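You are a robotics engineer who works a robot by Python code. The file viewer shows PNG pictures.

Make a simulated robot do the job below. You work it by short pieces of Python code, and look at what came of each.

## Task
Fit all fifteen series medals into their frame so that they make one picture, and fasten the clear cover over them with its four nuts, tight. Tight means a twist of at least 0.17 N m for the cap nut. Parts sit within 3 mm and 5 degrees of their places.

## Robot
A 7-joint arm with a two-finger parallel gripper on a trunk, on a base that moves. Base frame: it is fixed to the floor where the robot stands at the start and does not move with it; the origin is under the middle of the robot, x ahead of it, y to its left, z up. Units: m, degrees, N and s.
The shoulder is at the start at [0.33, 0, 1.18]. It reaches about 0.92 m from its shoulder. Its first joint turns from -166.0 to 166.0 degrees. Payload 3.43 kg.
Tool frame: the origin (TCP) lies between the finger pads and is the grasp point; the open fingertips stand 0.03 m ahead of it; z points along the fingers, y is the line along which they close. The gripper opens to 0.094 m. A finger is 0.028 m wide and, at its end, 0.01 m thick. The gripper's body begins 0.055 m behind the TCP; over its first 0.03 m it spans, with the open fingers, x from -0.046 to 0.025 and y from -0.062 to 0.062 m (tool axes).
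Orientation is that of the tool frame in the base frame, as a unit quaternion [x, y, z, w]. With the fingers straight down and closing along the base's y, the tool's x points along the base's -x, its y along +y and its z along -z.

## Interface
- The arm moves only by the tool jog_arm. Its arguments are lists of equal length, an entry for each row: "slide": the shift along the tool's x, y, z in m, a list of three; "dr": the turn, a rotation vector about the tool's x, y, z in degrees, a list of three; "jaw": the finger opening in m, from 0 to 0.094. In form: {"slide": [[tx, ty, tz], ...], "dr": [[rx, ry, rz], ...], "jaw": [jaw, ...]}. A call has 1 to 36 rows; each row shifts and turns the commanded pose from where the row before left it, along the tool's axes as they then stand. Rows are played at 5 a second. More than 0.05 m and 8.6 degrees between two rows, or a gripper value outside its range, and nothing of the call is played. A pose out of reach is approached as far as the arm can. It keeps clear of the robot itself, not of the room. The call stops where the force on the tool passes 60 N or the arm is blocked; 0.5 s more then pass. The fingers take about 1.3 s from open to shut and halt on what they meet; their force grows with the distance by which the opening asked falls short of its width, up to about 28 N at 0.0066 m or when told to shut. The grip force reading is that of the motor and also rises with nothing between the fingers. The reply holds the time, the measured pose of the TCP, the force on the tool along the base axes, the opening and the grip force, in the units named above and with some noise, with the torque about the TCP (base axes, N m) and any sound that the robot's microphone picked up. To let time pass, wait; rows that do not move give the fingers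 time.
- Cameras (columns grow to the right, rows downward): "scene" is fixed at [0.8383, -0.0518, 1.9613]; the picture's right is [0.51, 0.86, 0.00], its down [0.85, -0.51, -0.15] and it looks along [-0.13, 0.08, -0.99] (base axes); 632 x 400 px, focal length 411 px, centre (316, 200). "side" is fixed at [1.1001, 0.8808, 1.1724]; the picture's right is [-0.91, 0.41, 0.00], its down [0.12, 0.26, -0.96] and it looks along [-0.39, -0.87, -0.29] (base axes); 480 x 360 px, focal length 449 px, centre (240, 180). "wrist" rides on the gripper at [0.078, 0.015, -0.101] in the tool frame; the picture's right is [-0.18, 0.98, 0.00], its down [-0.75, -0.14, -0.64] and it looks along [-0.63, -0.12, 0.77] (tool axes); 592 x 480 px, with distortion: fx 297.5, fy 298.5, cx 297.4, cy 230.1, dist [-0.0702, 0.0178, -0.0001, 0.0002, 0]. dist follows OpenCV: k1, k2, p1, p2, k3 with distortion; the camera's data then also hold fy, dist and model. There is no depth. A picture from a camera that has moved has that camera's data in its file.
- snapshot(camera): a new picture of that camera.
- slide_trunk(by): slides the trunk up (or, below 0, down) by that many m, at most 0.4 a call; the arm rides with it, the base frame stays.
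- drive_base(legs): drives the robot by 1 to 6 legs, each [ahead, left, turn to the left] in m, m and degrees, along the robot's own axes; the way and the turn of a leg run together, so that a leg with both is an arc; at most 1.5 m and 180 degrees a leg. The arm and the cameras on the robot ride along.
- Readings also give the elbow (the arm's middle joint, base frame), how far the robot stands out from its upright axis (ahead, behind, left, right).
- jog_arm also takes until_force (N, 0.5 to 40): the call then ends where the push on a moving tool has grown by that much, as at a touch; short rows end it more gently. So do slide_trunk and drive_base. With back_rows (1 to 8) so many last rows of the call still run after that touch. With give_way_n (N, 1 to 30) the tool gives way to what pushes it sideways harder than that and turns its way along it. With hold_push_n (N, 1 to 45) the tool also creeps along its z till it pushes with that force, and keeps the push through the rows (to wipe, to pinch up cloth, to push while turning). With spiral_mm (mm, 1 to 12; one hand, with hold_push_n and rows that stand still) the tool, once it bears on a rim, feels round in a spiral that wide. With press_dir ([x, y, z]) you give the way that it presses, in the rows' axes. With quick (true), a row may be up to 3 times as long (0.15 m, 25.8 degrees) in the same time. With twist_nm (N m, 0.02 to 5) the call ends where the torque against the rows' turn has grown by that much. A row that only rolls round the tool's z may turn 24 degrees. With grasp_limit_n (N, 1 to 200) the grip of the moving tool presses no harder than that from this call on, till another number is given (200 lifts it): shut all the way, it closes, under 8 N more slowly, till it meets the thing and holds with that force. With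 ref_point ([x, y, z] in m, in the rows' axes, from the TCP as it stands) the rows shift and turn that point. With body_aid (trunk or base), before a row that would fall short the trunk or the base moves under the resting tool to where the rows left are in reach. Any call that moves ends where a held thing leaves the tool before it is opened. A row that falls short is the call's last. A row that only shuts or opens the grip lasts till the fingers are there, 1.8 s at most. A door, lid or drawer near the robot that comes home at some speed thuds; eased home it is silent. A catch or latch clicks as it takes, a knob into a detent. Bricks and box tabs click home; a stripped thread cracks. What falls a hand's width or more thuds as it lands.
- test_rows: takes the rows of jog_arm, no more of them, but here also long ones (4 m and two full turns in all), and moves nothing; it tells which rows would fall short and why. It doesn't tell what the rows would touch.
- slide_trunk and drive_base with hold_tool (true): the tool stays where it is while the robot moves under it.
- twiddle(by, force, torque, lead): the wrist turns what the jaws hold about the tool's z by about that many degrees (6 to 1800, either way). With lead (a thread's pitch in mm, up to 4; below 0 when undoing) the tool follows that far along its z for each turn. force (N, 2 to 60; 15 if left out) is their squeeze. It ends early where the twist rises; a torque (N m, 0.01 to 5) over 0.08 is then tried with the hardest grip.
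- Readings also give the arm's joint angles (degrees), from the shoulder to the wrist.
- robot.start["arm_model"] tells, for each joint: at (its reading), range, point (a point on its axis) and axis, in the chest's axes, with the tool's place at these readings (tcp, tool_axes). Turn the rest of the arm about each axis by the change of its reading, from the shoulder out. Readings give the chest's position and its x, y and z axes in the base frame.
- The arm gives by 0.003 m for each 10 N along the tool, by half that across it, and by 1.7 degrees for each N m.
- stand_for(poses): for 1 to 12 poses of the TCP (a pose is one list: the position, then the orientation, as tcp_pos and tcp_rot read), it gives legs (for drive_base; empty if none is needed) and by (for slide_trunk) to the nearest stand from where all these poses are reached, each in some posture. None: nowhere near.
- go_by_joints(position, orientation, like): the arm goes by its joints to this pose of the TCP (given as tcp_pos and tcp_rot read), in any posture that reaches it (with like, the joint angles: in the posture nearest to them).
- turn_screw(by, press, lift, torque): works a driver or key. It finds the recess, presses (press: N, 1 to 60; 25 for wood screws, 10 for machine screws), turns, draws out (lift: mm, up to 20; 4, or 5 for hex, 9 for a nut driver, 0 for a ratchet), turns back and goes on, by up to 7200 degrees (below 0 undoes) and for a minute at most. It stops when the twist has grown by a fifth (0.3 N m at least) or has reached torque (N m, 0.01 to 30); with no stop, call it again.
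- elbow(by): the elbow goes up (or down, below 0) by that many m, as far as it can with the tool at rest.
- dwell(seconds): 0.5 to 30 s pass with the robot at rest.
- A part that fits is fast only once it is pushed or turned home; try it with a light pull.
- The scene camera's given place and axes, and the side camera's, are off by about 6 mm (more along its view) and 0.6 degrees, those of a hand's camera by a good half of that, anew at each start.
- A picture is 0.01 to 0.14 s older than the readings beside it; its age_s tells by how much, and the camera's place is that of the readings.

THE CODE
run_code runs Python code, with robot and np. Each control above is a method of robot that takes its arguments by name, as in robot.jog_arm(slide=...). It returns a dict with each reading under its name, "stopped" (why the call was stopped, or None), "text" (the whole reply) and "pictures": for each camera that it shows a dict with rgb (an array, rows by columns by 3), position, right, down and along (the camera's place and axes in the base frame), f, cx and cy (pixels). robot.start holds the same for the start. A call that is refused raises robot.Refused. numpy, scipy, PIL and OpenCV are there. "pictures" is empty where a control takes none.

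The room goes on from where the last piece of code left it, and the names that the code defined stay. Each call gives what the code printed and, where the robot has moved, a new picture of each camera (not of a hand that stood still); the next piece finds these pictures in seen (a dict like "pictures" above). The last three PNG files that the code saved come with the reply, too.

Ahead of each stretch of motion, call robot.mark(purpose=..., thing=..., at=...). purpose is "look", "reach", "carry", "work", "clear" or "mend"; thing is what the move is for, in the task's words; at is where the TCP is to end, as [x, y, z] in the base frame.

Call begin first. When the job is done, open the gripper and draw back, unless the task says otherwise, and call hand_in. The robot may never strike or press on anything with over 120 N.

Request:
begin()

```text
The code runs in /workdir/runs/start0.
t: 0.0
tcp_pos: [0.5716, 0.32, 1.0871]
tcp_rot: [0.0, 1.0, 0.001, 0.0]
force: [0.3, 0.0, -0.9]
wrist_torque: [0.04, -0.01, 0.06]
gripper_width: 0.0939
grasp_force: 0.1
joint angles: [-103.4, 83.3, 65.6, 108.7, -91.4, -115.2, -4.2]
elbow: [0.276, 0.3685, 1.1507]
trunk travel left (down, up): [-0.375, 0.235]
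robot x, y, heading: [-0.0021, -0.0002, -0.0]
stands out: [0.62, 0.45, 0.451, 0.29]
chest position: [0.3302, 0.0004, 1.1788]
chest axes: [[1.0, 0.0, -0.0001], [0.0, 1.0, -0.0002], [0.0001, 0.0002, 1.0]]
at 0 s; pictures: scene, wrist, side
```

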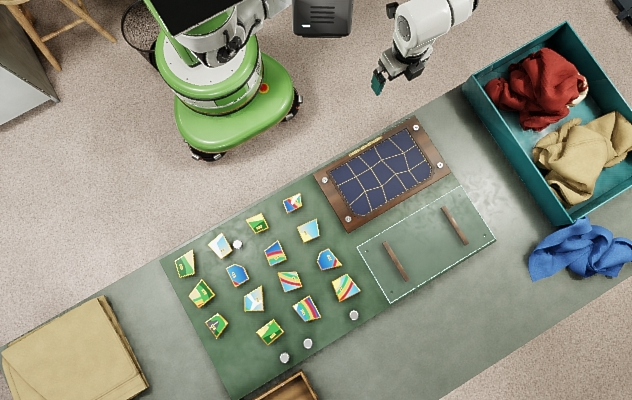

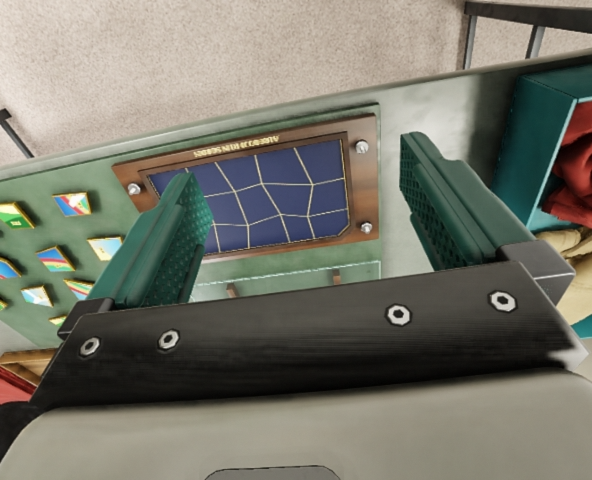

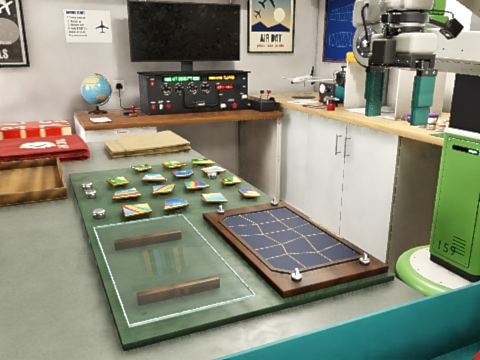

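```python
import numpy as np, cv2, os
from PIL import Image
s=robot.start
for k,v in s.items():
    if k!='pictures': print(k, v)
for c,p in s['pictures'].items():
    print(c,{k:(v if k!='rgb' else v.shape) for k,v in p.items()})
def up(rgb,box,z,name,interp=cv2.INTER_CUBIC):
    x0,y0,x1,y1=box
    im=cv2.resize(rgb[y0:y1,x0:x1],None,fx=z,fy=z,interpolation=interp)
    Image.fromarray(im).save(name)
P=s['pictures']
up(P['scene']['rgb'],(160,180,380,380),5,'a.png')
up(P['scene']['rgb'],(300,100,510,310),5,'b.png')
up(P['side']['rgb'],(60,140,410,360),4,'c.png')
print(os.getcwd())
```

```text
stopped None
text t: 0.0
tcp_pos: [0.5716, 0.32, 1.0871]
tcp_rot: [0.0, 1.0, 0.001, 0.0]
force: [0.3, 0.0, -0.9]
wrist_torque: [0.04, -0.01, 0.06]
gripper_width: 0.0939
grasp_force: 0.1
joint angles: [-103.4, 83.3, 65.6, 108.7, -91.4, -115.2, -4.2]
elbow: [0.276, 0.3685, 1.1507]
trunk travel left (down, up): [-0.375, 0.235]
robot x, y, heading: [-0.0021, -0.0002, -0.0]
stands out: [0.62, 0.45, 0.451, 0.29]
chest position: [0.3302, 0.0004, 1.1788]
chest axes: [[1.0, 0.0, -0.0001], [0.0, 1.0, -0.0002], [0.0001, 0.0002, 1.0]]
t 0.0
tcp_pos [0.5716, 0.32, 1.0871]
tcp_rot [0.0, 1.0, 0.001, 0.0]
force [0.3, 0.0, -0.9]
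wrist_torque [0.04, -0.01, 0.06]
gripper_width 0.0939
grasp_force 0.1
joint angles [-103.4, 83.3, 65.6, 108.7, -91.4, -115.2, -4.2]
elbow [0.276, 0.3685, 1.1507]
trunk travel left (down, up) [-0.375, 0.235]
robot x, y, heading [-0.0021, -0.0002, -0.0]
stands out [0.62, 0.45, 0.451, 0.29]
chest position [0.3302, 0.0004, 1.1788]
chest axes [[1.0, 0.0, -0.0001], [0.0, 1.0, -0.0002], [0.0001, 0.0002, 1.0]]
arm_model {'at': [-103.42, 83.34, 65.65, 108.72, -91.38, -115.16, -4.17], 'range': [[-164.0, 164.0], [-66.0, 124.0], [-147.0, 147.0], [2.0, 147.0], [-164.0, 164.0], [-115.0, 115.0], [-172.0, 172.0]], 'point': [[-0.0001, -0.0002, 0.1003], [-0.0001, -0.0002, 0.0003], [-0.0258, 0.1074, -0.0126], [-0.0528, 0.3679, -0.0274], [0.0445, 0.3985, 0.0182], [0.2418, 0.3193, 0.1133], [0.2418, 0.3193, 0.0433]], 'axis': [[0.0001, 0.0002, -1.0], [0.9727, 0.2321, 0.0001], [-0.2305, 0.9661, -0.1159], [0.4257, -0.007, -0.9048], [0.9027, -0.0657, 0.4252], [-0.0726, -0.9974, 0.0001], [0.0, -0.0001, -1.0]], 'slides': [False, False, False, False, False, False, False], 'tcp': [0.2418, 0.3193, -0.0917], 'tool_axes': [[-1.0, -0.0001, 0.0], [-0.0001, 1.0, -0.0001], [0.0, -0.0001, -1.0]]}
scene {'position': array([ 0.8383, -0.0518,  1.9613]), 'right': array([0.5122, 0.8589, 0.    ]), 'down': array([ 0.8488, -0.5062, -0.1525]), 'along': array([-0.131 ,  0.0781, -0.9883]), 'f': 411.2, 'cx': 316.0, 'cy': 200.0, 'age_s': 0.042, 'rgb': (400, 632, 3)}
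wrist {'position': array([0.4952, 0.3355, 1.1883]), 'right': array([1.847e-01, 9.828e-01, 7.000e-04]), 'down': array([ 0.7537, -0.1422,  0.6418]), 'along': array([ 0.6308, -0.118 , -0.7669]), 'f': 297.5, 'cx': 297.4, 'cy': 230.1, 'fy': 298.5, 'dist': array([-0.0702,  0.0178, -0.0001,  0.0002,  0.    ]), 'model': 'radial', 'age_s': 0.015, 'rgb': (480, 592, 3)}
side {'position': array([1.1001, 0.8808, 1.1724]), 'right': array([-0.9128,  0.4084,  0.    ]), 'down': array([ 0.1168,  0.2611, -0.9582]), 'along': array([-0.3914, -0.8747, -0.286 ]), 'f': 448.8, 'cx': 240.0, 'cy': 180.0, 'age_s': 0.026, 'rgb': (360, 480, 3)}
/workdir/runs/start0
at 0 s; pictures: a.png, b.png, c.png
```

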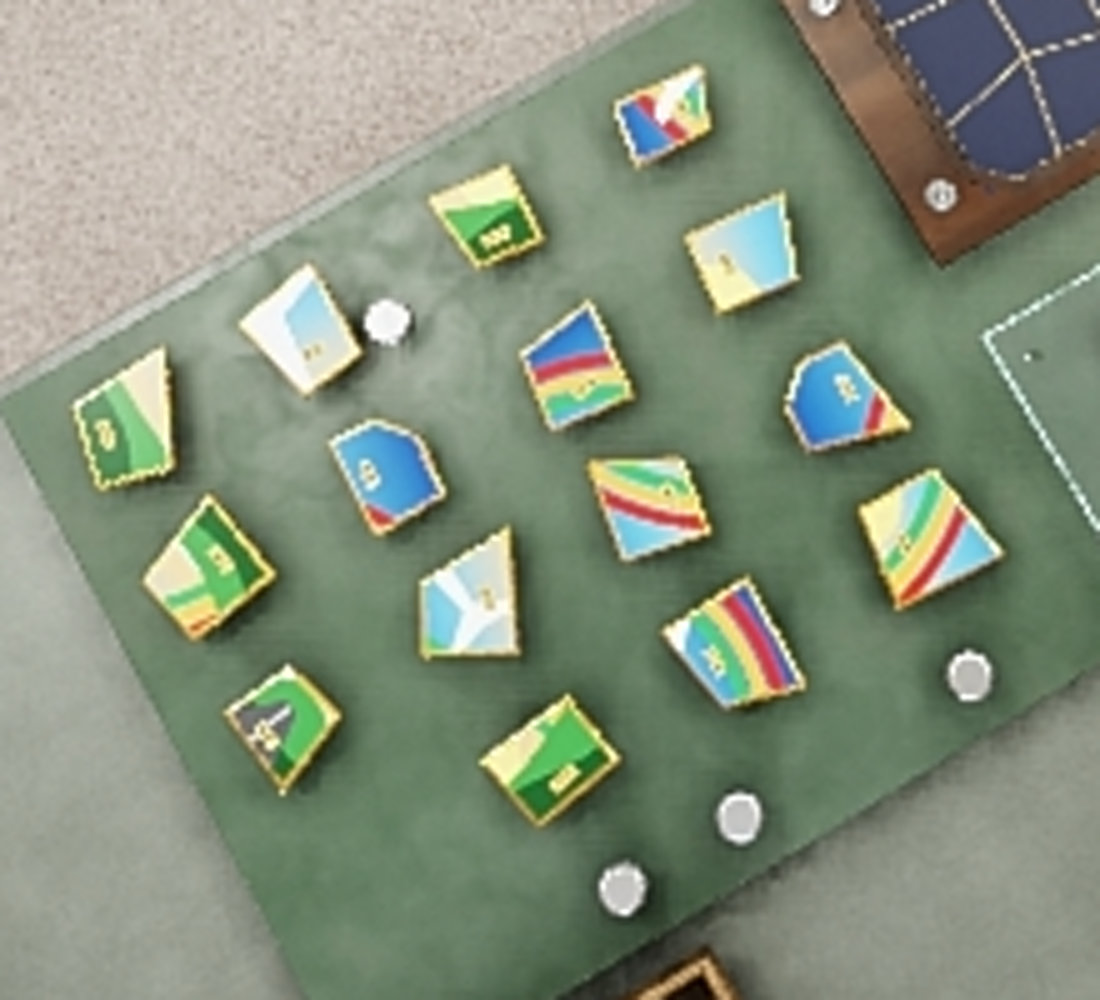

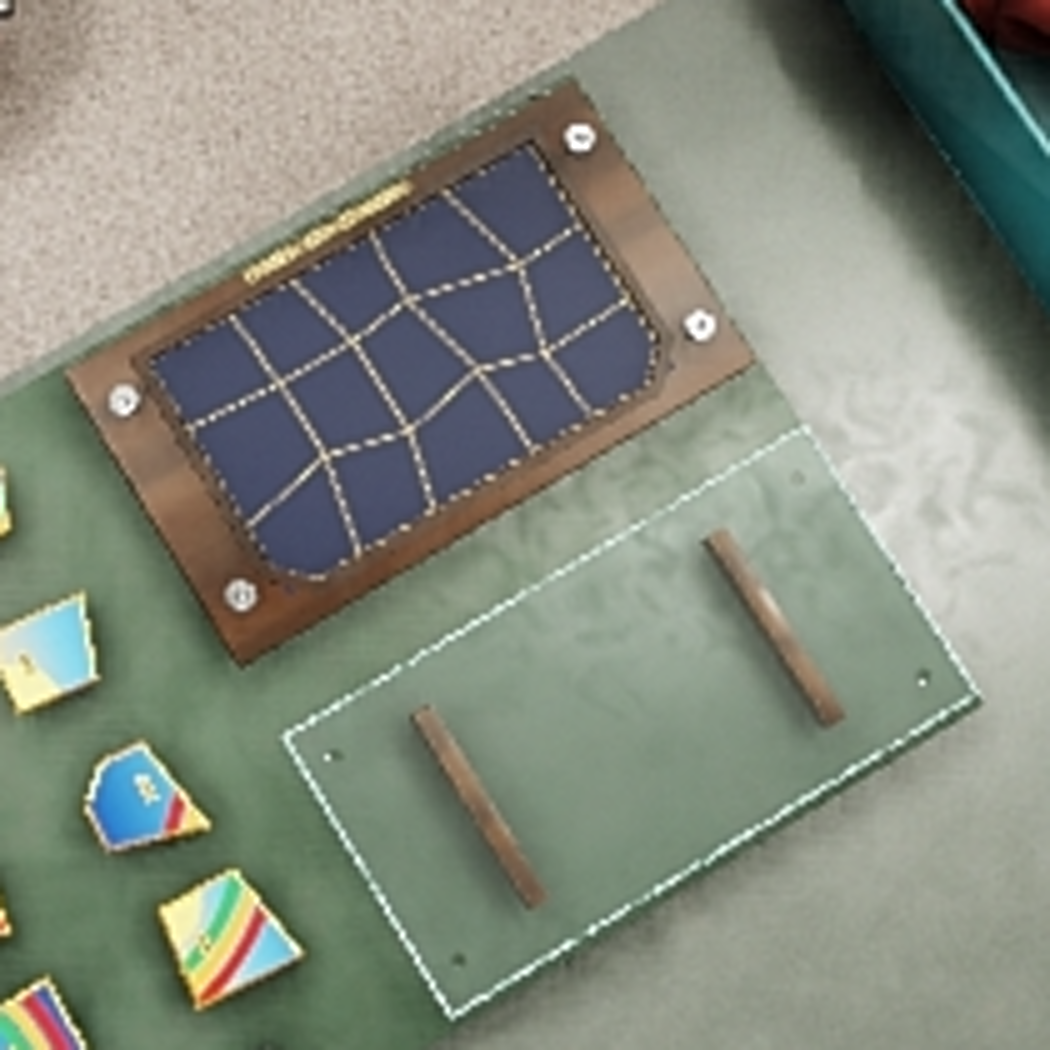

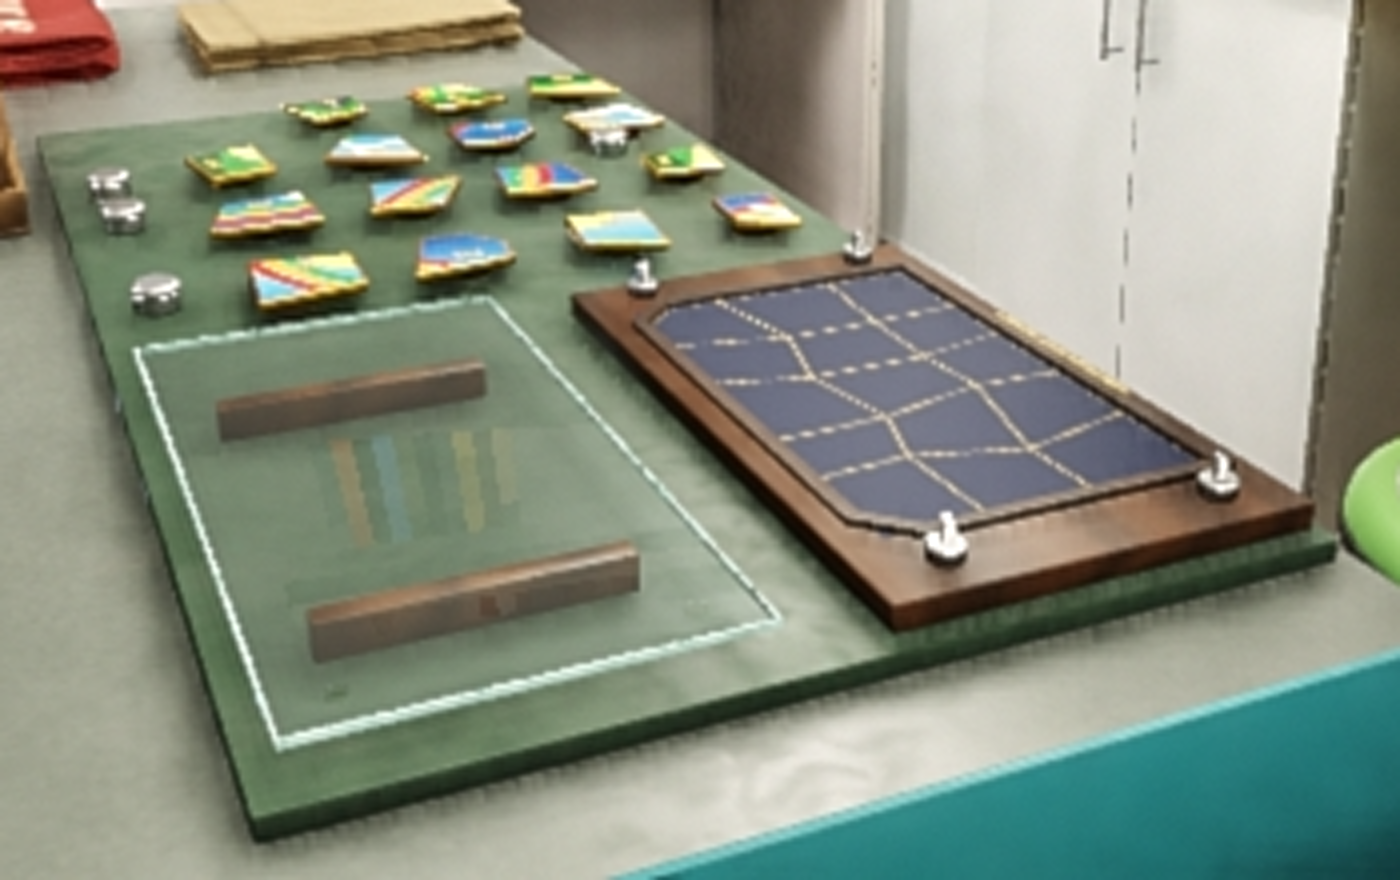

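```python
def snap(cam,n=1):
    ims=[];p=None
    for i in range(n):
        r=robot.snapshot(camera=cam)
        p=r['pictures'][cam]; ims.append(p['rgb'].astype(np.float32))
    p=dict(p); p['avg']=np.mean(ims,0); p['ims']=ims
    return p
import time
t0=time.time()
S0={c:snap(c,8) for c in ['scene','side','wrist']}
print(time.time()-t0)
for c in S0:
    print(c,np.std(S0[c]['ims'],0).mean(), S0[c]['position'])
def u8(a): return np.clip(a,0,255).astype(np.uint8)
up(u8(S0['wrist']['avg']),(0,90,420,340),3,'a.png')
up(u8(S0['side']['avg']),(70,150,270,240),7,'b.png')
up(u8(S0['side']['avg']),(190,190,400,310),7,'c.png')
```

```text
10.489566326141357
scene 0.6898675 [ 0.8383 -0.0518  1.9613]
side 0.711142 [1.1001 0.8808 1.1724]
wrist 6.8979225 [0.4952 0.3355 1.1883]
at 0 s; pictures: a.png, b.png, c.png
```

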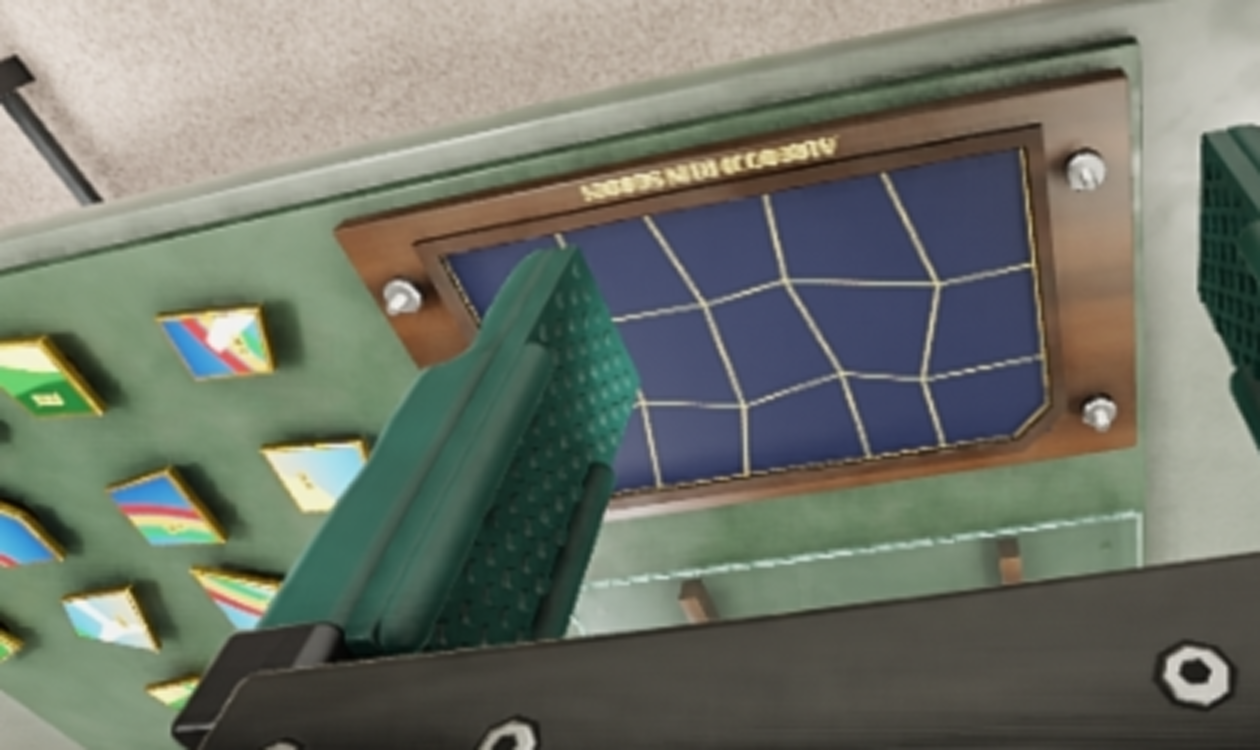

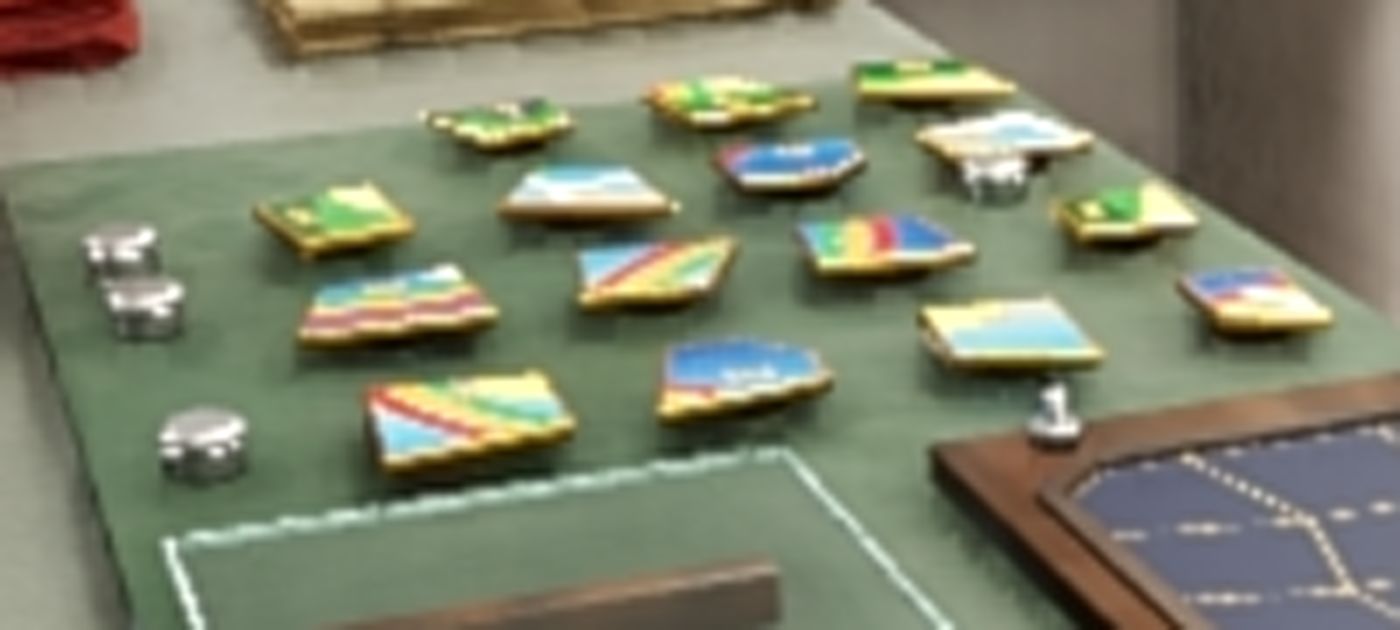

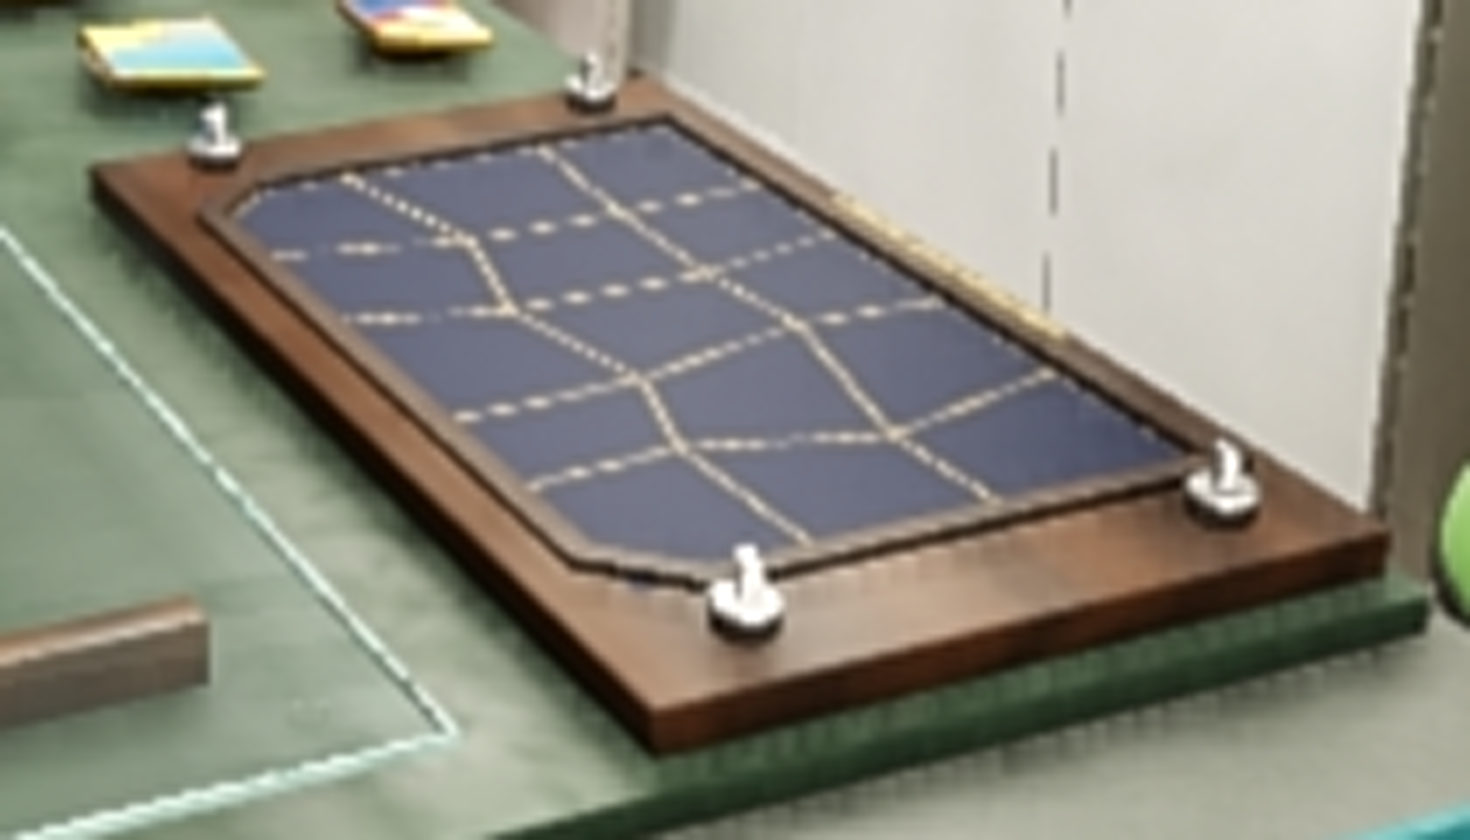

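```python
from scipy.spatial.transform import Rotation as Rot
from scipy.optimize import least_squares
def camR(p):
    R=np.array([p['right'],p['down'],p['along']],float)
    U,_,Vt=np.linalg.svd(R); return U@Vt
def proj(p,X):
    X=np.atleast_2d(X); c=(X-p['position'])@camR(p).T
    x=c[:,0]/c[:,2]; y=c[:,1]/c[:,2]
    if 'dist' in p and p['dist'] is not None:
        k1,k2,p1,p2,k3=p['dist']; r2=x*x+y*y; d=1+k1*r2+k2*r2*r2+k3*r2**3
        x,y=x*d+2*p1*x*y+p2*(r2+2*x*x), y*d+p1*(r2+2*y*y)+2*p2*x*y
    return np.c_[p['f']*x+p['cx'],p.get('fy',p['f'])*y+p['cy']]
def ray(p,uv):
    uv=np.atleast_2d(np.array(uv,float))
    x=(uv[:,0]-p['cx'])/p['f']; y=(uv[:,1]-p['cy'])/p.get('fy',p['f'])
    if 'dist' in p and p['dist'] is not None:
        k1,k2,p1,p2,k3=p['dist']; x0,y0=x.copy(),y.copy()
        for i in range(30):
            r2=x*x+y*y; d=1+k1*r2+k2*r2*r2+k3*r2**3
            x=(x0-2*p1*x*y-p2*(r2+2*x*x))/d; y=(y0-p1*(r2+2*y*y)-2*p2*x*y)/d
    d=np.c_[x,y,np.ones_like(x)]@camR(p)
    return d/np.linalg.norm(d,axis=1,keepdims=True)
def onz(p,uv,z):
    d=ray(p,uv); t=(z-p['position'][2])/d[:,2]
    return p['position']+d*t[:,None]
def tri(obs):
    A=np.zeros((3,3));b=np.zeros(3)
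    for p,uv in obs:
        d=ray(p,uv)[0]; M=np.eye(3)-np.outer(d,d); A+=M; b+=M@p['position']
    X=np.linalg.solve(A,b)
    return X,[np.round(proj(p,X)[0]-uv,1) for p,uv in obs]
def z2p(box,z,xy): return np.array(box[:2])+(np.array(xy)+0.5)/z-0.5
sc,sd,wr=S0['scene'],S0['side'],S0['wrist']
B=lambda xy:z2p((300,100),5,xy); C=lambda xy:z2p((190,190),7,xy); W=lambda xy:z2p((0,90),3,xy)
pts={'n1':(B((518,265)),C((893,436)),W((937,286))),
'n2':(B((545,352)),C((682,446)),W((924,379))),
'n3':(B((408,300)),C((797,322)),W((785,281))),
'n4':(B((480,370)),C((641,380)),W((843,374))),
'n5':(B((354,341)),C((706,272)),W((705,303))),
'n6':(B((410,430)),C((512,311)),W((746,406))),
'corner':(B((756,360)),C((655,712)),W((1137,445))),
'corner2':(B((572,77)),C((1388,535)),W((1127,76))),
'corner3':(B((66,374)),C((640,72)),W((336,232))),
'cov':(B((806,428)),C((455,733)),W((1139,514))),
}
for k,(a,b,c) in pts.items():
    print(k,np.round(tri([(sc,a),(sd,b),(wr,c)])[0],4),tri([(sc,a),(sd,b),(wr,c)])[1],np.round(tri([(sc,a),(sd,b)])[0],4),np.round(tri([(sd,b),(wr,c)])[0],4))
```

```text
n1 [0.7032 0.3145 0.8457] [array([0.7, 0.9]), array([ 1.9, -0.1]), array([-1.4, -0.1])] [0.7026 0.313  0.8452] [0.7055 0.3152 0.8451]
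n2 [0.7527 0.3005 0.8465] [array([0.7, 0.8]), array([ 1.8, -0. ]), array([-1.3, -0. ])] [0.7522 0.2989 0.8461] [0.755  0.3012 0.8461]
n3 [0.6888 0.2496 0.8462] [array([0.3, 1.1]), array([ 2.1, -0.1]), array([-0.7,  0.4])] [0.6888 0.2489 0.8465] [0.6907 0.2489 0.8449]
n4 [0.7429 0.2635 0.8461] [array([0.5, 1. ]), array([ 1.8, -0.1]), array([-0.9, -0.1])] [0.7425 0.2624 0.8459] [0.7451 0.2635 0.8453]
n5 [0.6932 0.2112 0.846 ] [array([0.2, 1.1]), array([ 2., -0.]), array([-0.5,  0.4])] [0.6933 0.2107 0.8465] [0.6951 0.2101 0.8446]
n6 [0.7524 0.2122 0.8462] [array([0.7, 1.2]), array([ 1.7, -0.3]), array([-0.9, -0.4])] [0.7517 0.2111 0.8456] [0.7551 0.2122 0.8454]
corner [0.816  0.4003 0.845 ] [array([1. , 0.5]), array([2.1, 0.1]), array([-1.9,  0. ])] [0.8155 0.398  0.8442] [0.8184 0.4021 0.8453]
corner2 [0.6263 0.3999 0.8439] [array([0.4, 1.1]), array([ 3.5, -0.2]), array([-2.5,  1.1])] [0.6264 0.398  0.8439] [0.6285 0.4003 0.8431]
corner3 [0.6283 0.063  0.8461] [array([-0. ,  1.7]), array([2.7, 0.1]), array([-0.1,  1.3])] [0.6293 0.0631 0.8474] [0.63   0.0585 0.8428]
cov [0.8613 0.4002 0.8511] [array([0.8, 0.2]), array([1.5, 0.2]), array([-1.5,  0.1])] [0.861  0.3983 0.8505] [0.8629 0.4018 0.8515]
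at 0 s; pictures: none, as the robot has not moved
```

```python
def rect(p,xr,yr,z,res=0.00025,img=None):
    # top view as seen from robot: up = +x, left = +y
    xs=np.arange(xr[1],xr[0],-res); ys=np.arange(yr[1],yr[0],-res)
    XX,YY=np.meshgrid(xs,ys,indexing='ij')
    uv=proj(p,np.c_[XX.ravel(),YY.ravel(),np.full(XX.size,z)]).reshape(*XX.shape,2).astype(np.float32)
    if img is None: img=p['avg'] if 'avg' in p else p['rgb']
    return u8(cv2.remap(img.astype(np.float32),uv[...,0],uv[...,1],cv2.INTER_CUBIC))
def grid(im,xr,yr,res,step=0.05):
    im=im.copy()
    for x in np.arange(np.ceil(xr[0]/step)*step,xr[1],step):
        r=int(round((xr[1]-x)/res)); cv2.line(im,(0,r),(12,r),(255,0,0),1); cv2.putText(im,'%.2f'%x,(14,r+4),0,0.45,(255,0,0),1)
    for y in np.arange(np.ceil(yr[0]/step)*step,yr[1],step):
        c=int(round((yr[1]-y)/res)); cv2.line(im,(c,0),(c,12),(255,0,0),1); cv2.putText(im,'%.2f'%y,(c-18,26),0,0.45,(255,0,0),1)
    return im
def save(im,n): Image.fromarray(u8(im)).save(n)
xr,yr=(0.6,1.08),(-0.45,0.07)
save(grid(rect(sc,xr,yr,0.845,0.0004),xr,yr,0.0004),'a.png')
xr,yr=(0.6,1.08),(-0.02,0.5)
save(grid(rect(sc,xr,yr,0.846,0.0004),xr,yr,0.0004),'b.png')
```

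```text
at 0 s; pictures: a.png, b.png
```

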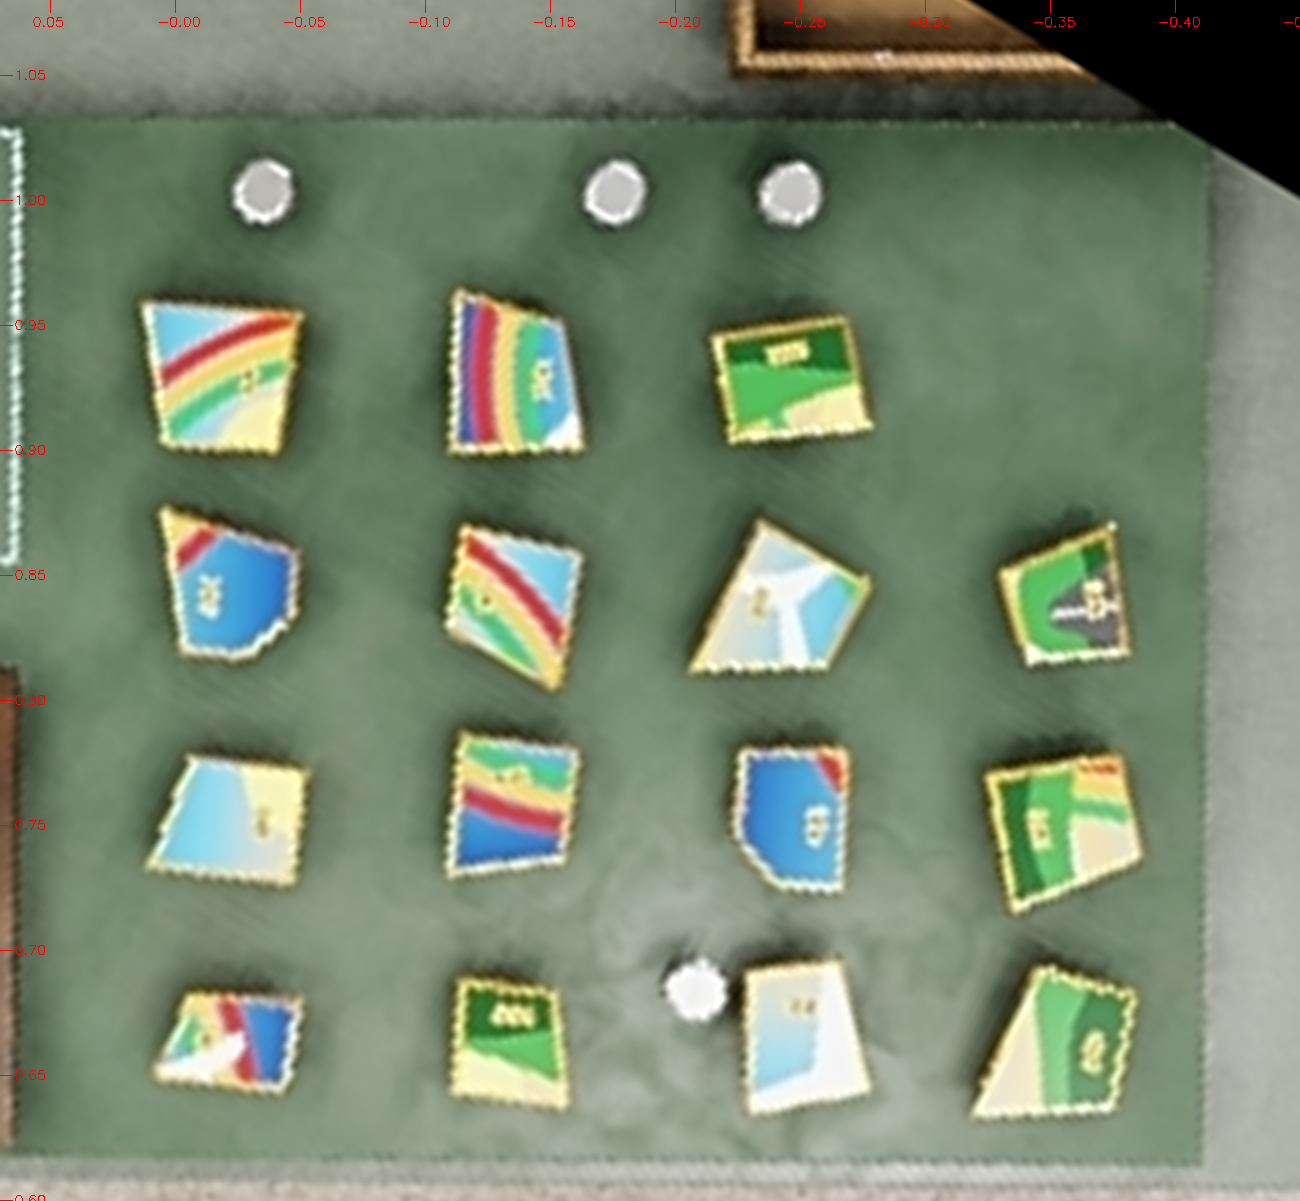

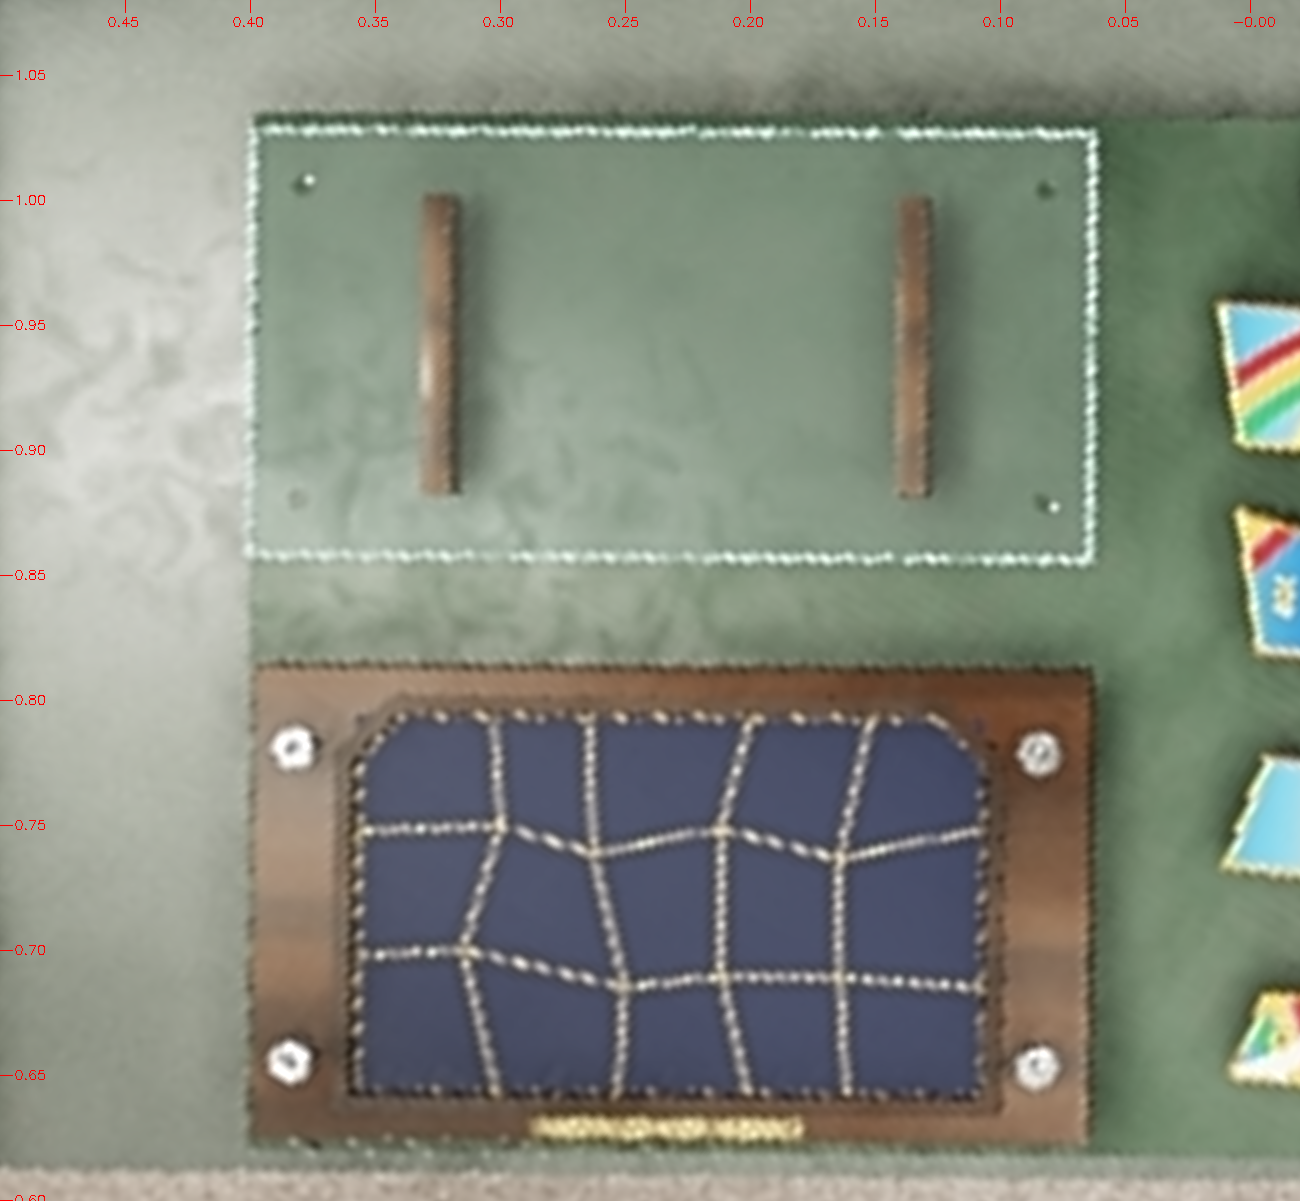

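```python
up(u8(sd['avg']),(80,200,270,355),7,'a.png')
up(u8(sd['avg']),(110,175,210,225),14,'b.png',cv2.INTER_LANCZOS4)
up(u8(wr['avg']),(0,170,140,340),7,'c.png',cv2.INTER_LANCZOS4)
```

```text
at 0 s; pictures: a.png, b.png, c.png
```

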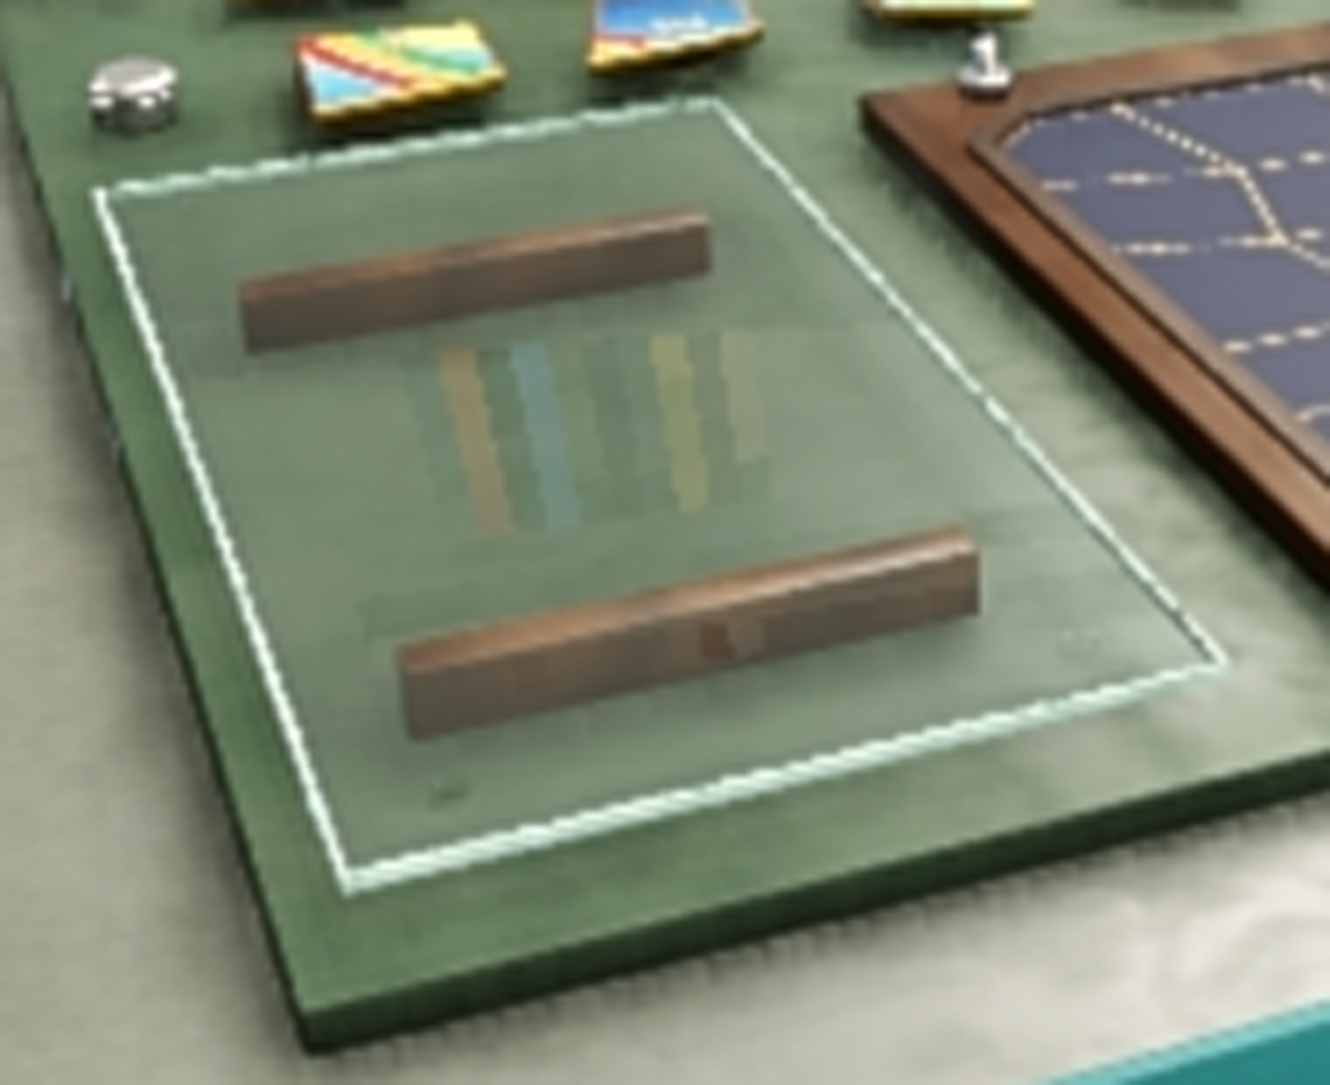

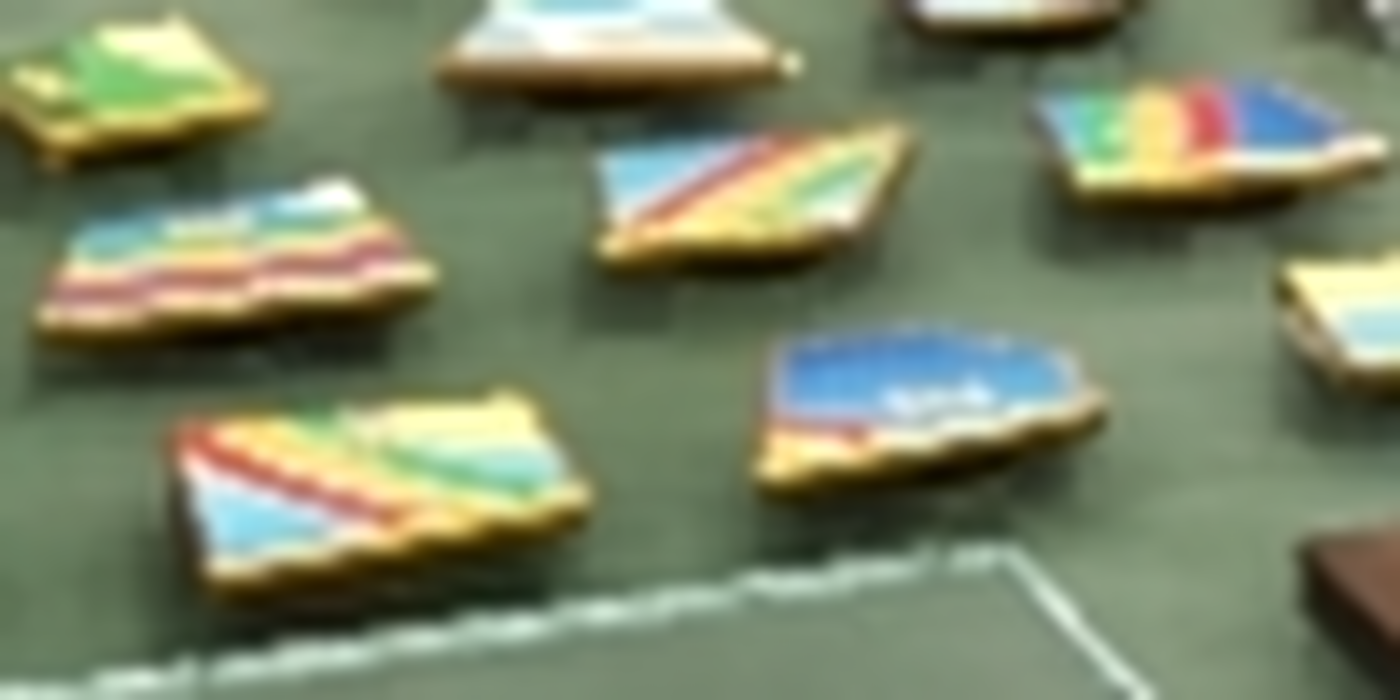

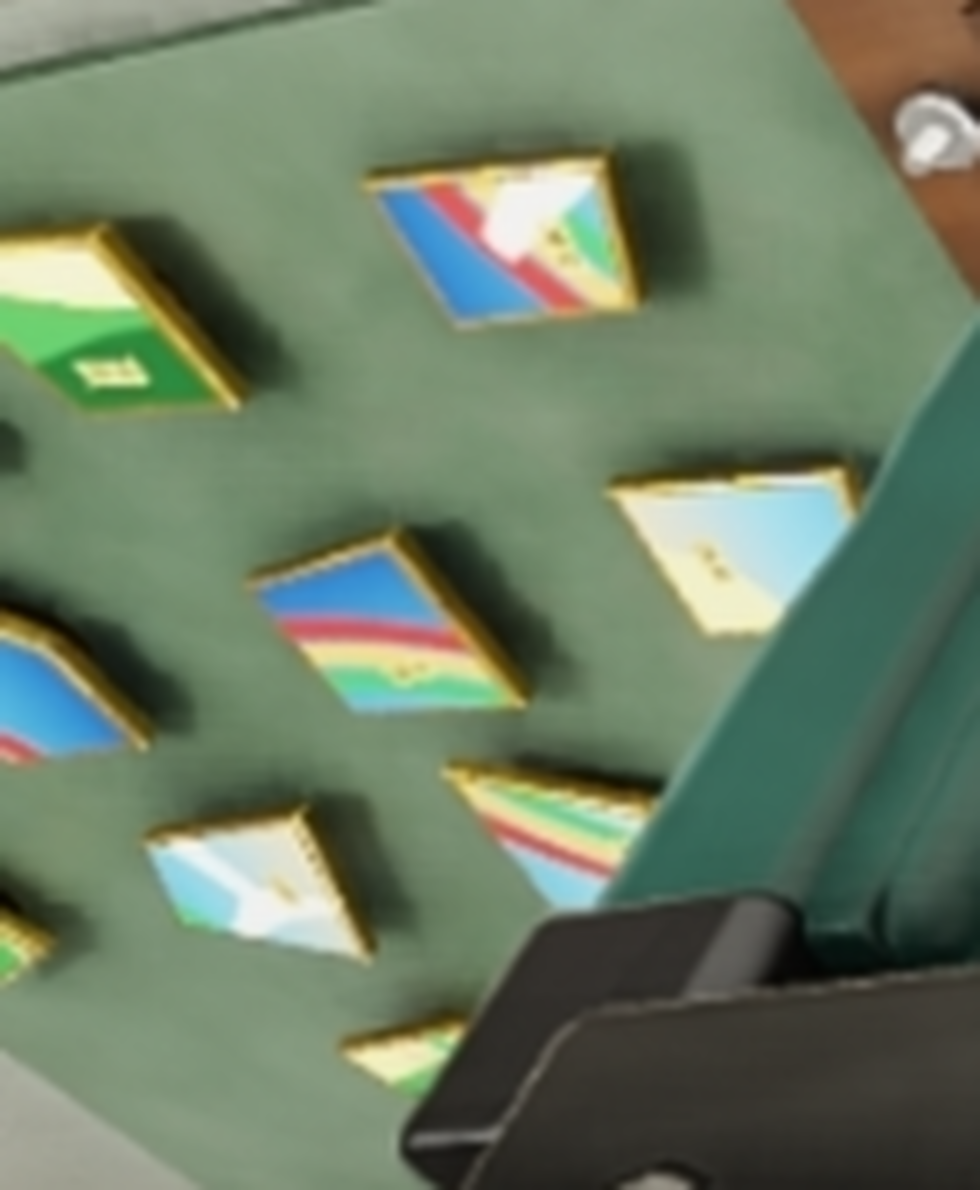

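```python
def r2w(xy,xr,yr,res,z): return np.array([xr[1]-xy[1]*res, yr[1]-xy[0]*res,z])
def scA(xy): return proj(sc,r2w(xy,(0.6,1.08),(-0.45,0.07),0.0004,0.845))[0]
def scB(xy): return proj(sc,r2w(xy,(0.6,1.08),(-0.02,0.5),0.0004,0.846))[0]
Ca=lambda xy:z2p((80,200),7,xy); Cb=lambda xy:z2p((110,175),14,xy); Wc=lambda xy:z2p((0,170),7,xy)
def T(n,obs):
    X,e=tri(obs); print(n,np.round(X,4),e)
T('cov far L',[(sc,scB((252,130))),(sd,Ca((348,882)))])
T('cov near L',[(sc,scB((250,555))),(sd,Ca((1225,662)))])
T('cov far R',[(sc,scB((1093,133))),(sd,Ca((97,192)))])
T('cov near R',[(sc,scB((1090,560))),(sd,Ca((712,100)))])
T('bar L far top',[(sc,scB((423,195))),(sd,Ca((403,668)))])
T('bar L near top',[(sc,scB((423,493))),(sd,Ca((978,545)))])
T('bar L near bot',[(sc,scB((423,493))),(sd,Ca((978,610)))])
T('bar R near top',[(sc,scB((897,495))),(sd,Ca((710,218)))])
T('mat far L',[(sc,scB((253,115))),(sd,Ca((303,1015)))])
T('mat far L bottom',[(sc,scB((253,115))),(sd,Ca((312,1052)))])
T('m0 a',[(sc,scA((140,300))),(sd,Cb((205,572)))])
T('m0 b',[(sc,scA((163,450))),(sd,Cb((590,492)))])
T('m0 c',[(sc,scA((280,454))),(sd,Cb((520,395)))])
T('m4 a',[(sc,scA((161,506))),(sd,Cb((755,470)))])
T('m12 a',[(sc,scA((153,1080))),(wr,Wc((603,155)))])
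T('m12 b',[(sc,scA((288,1092))),(wr,Wc((363,185)))])
T('m12 c',[(sc,scA((303,995))),(wr,Wc((457,325)))])
T('stud tip',[(sc,scB((294,748))),(sd,C((747,547)))])
T('stud collar top',[(sc,scB((294,748))),(sd,C((747,600)))])
T('stud tip2',[(sc,scB((290,1061))),(sd,C((1226,443)))])
T('frame bottom',[(sc,scB((254,662))),(sd,C((655,755)))])
T('frame top',[(sc,scB((254,662))),(sd,C((655,712)))])
T('nut top',[(sc,scA((264,191))),(sd,Ca((133,80)))])
T('nut bottom',[(sc,scA((264,191))),(sd,Ca((133,112)))])
```

```text
cov far L [1.029  0.3979 0.8485] [array([0.2, 0.5]), array([ 1.3, -0.1])]
cov near L [0.8599 0.3975 0.8501] [array([0.1, 0.8]), array([ 1.5, -0.2])]
cov far R [1.0294 0.0621 0.8492] [array([0.5, 1.1]), array([1.8, 0.1])]
cov near R [0.8594 0.0627 0.8494] [array([0.4, 1.3]), array([ 1.8, -0.1])]
bar L far top [1.0044 0.33   0.8471] [array([0.4, 0.9]), array([ 2. , -0.1])]
bar L near top [0.8847 0.3298 0.8469] [array([0.2, 0.7]), array([ 1.4, -0.2])]
bar L near bot [0.8858 0.334  0.8341] [array([0.2, 0.9]), array([ 1.8, -0.2])]
bar R near top [0.8846 0.1402 0.8472] [array([0.3, 1. ]), array([ 1.5, -0.1])]
mat far L [1.0389 0.4051 0.8296] [array([0.3, 0.7]), array([ 1.7, -0.1])]
mat far L bottom [1.0391 0.4076 0.8238] [array([0.2, 0.4]), array([ 1. , -0.1])]
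m0 a [0.9638 0.0133 0.8449] [array([0.5, 1.4]), array([1.9, 0. ])]
m0 b [0.9045 0.0037 0.845 ] [array([0.6, 1.7]), array([ 2.3, -0.1])]
m0 c [ 0.9036 -0.0432  0.845 ] [array([0.6, 1.9]), array([ 2.5, -0. ])]
m4 a [0.8809 0.0047 0.8453] [array([0.4, 1.3]), array([ 1.7, -0.1])]
m12 a [0.6502 0.0091 0.851 ] [array([0.4, 0.2]), array([-1. , -0.5])]
m12 b [ 0.6458 -0.0445  0.8518] [array([0.5, 0.3]), array([-1.2, -0.6])]
m12 c [ 0.683  -0.051   0.8494] [array([0.1, 0.1]), array([-0.3, -0.1])]
stud tip [0.7827 0.3753 0.8626] [array([0. , 0.4]), array([ 0.8, -0.1])]
stud collar top [0.7831 0.3788 0.8523] [array([0.1, 0.8]), array([ 1.5, -0.3])]
stud tip2 [0.6594 0.3767 0.8627] [array([-0. ,  0.5]), array([ 0.8, -0.2])]
frame bottom [0.8171 0.4011 0.8366] [array([0.1, 0.8]), array([ 1.6, -0.3])]
frame top [0.8165 0.3983 0.8444] [array([0.1, 0.5]), array([ 1.1, -0.2])]
nut top [ 1.0074 -0.0361  0.8439] [array([0.6, 1.3]), array([1.9, 0.1])]
nut bottom [ 1.0086 -0.0359  0.8341] [array([0.5, 1.2]), array([1.7, 0.1])]
at 0 s; pictures: none, as the robot has not moved
```

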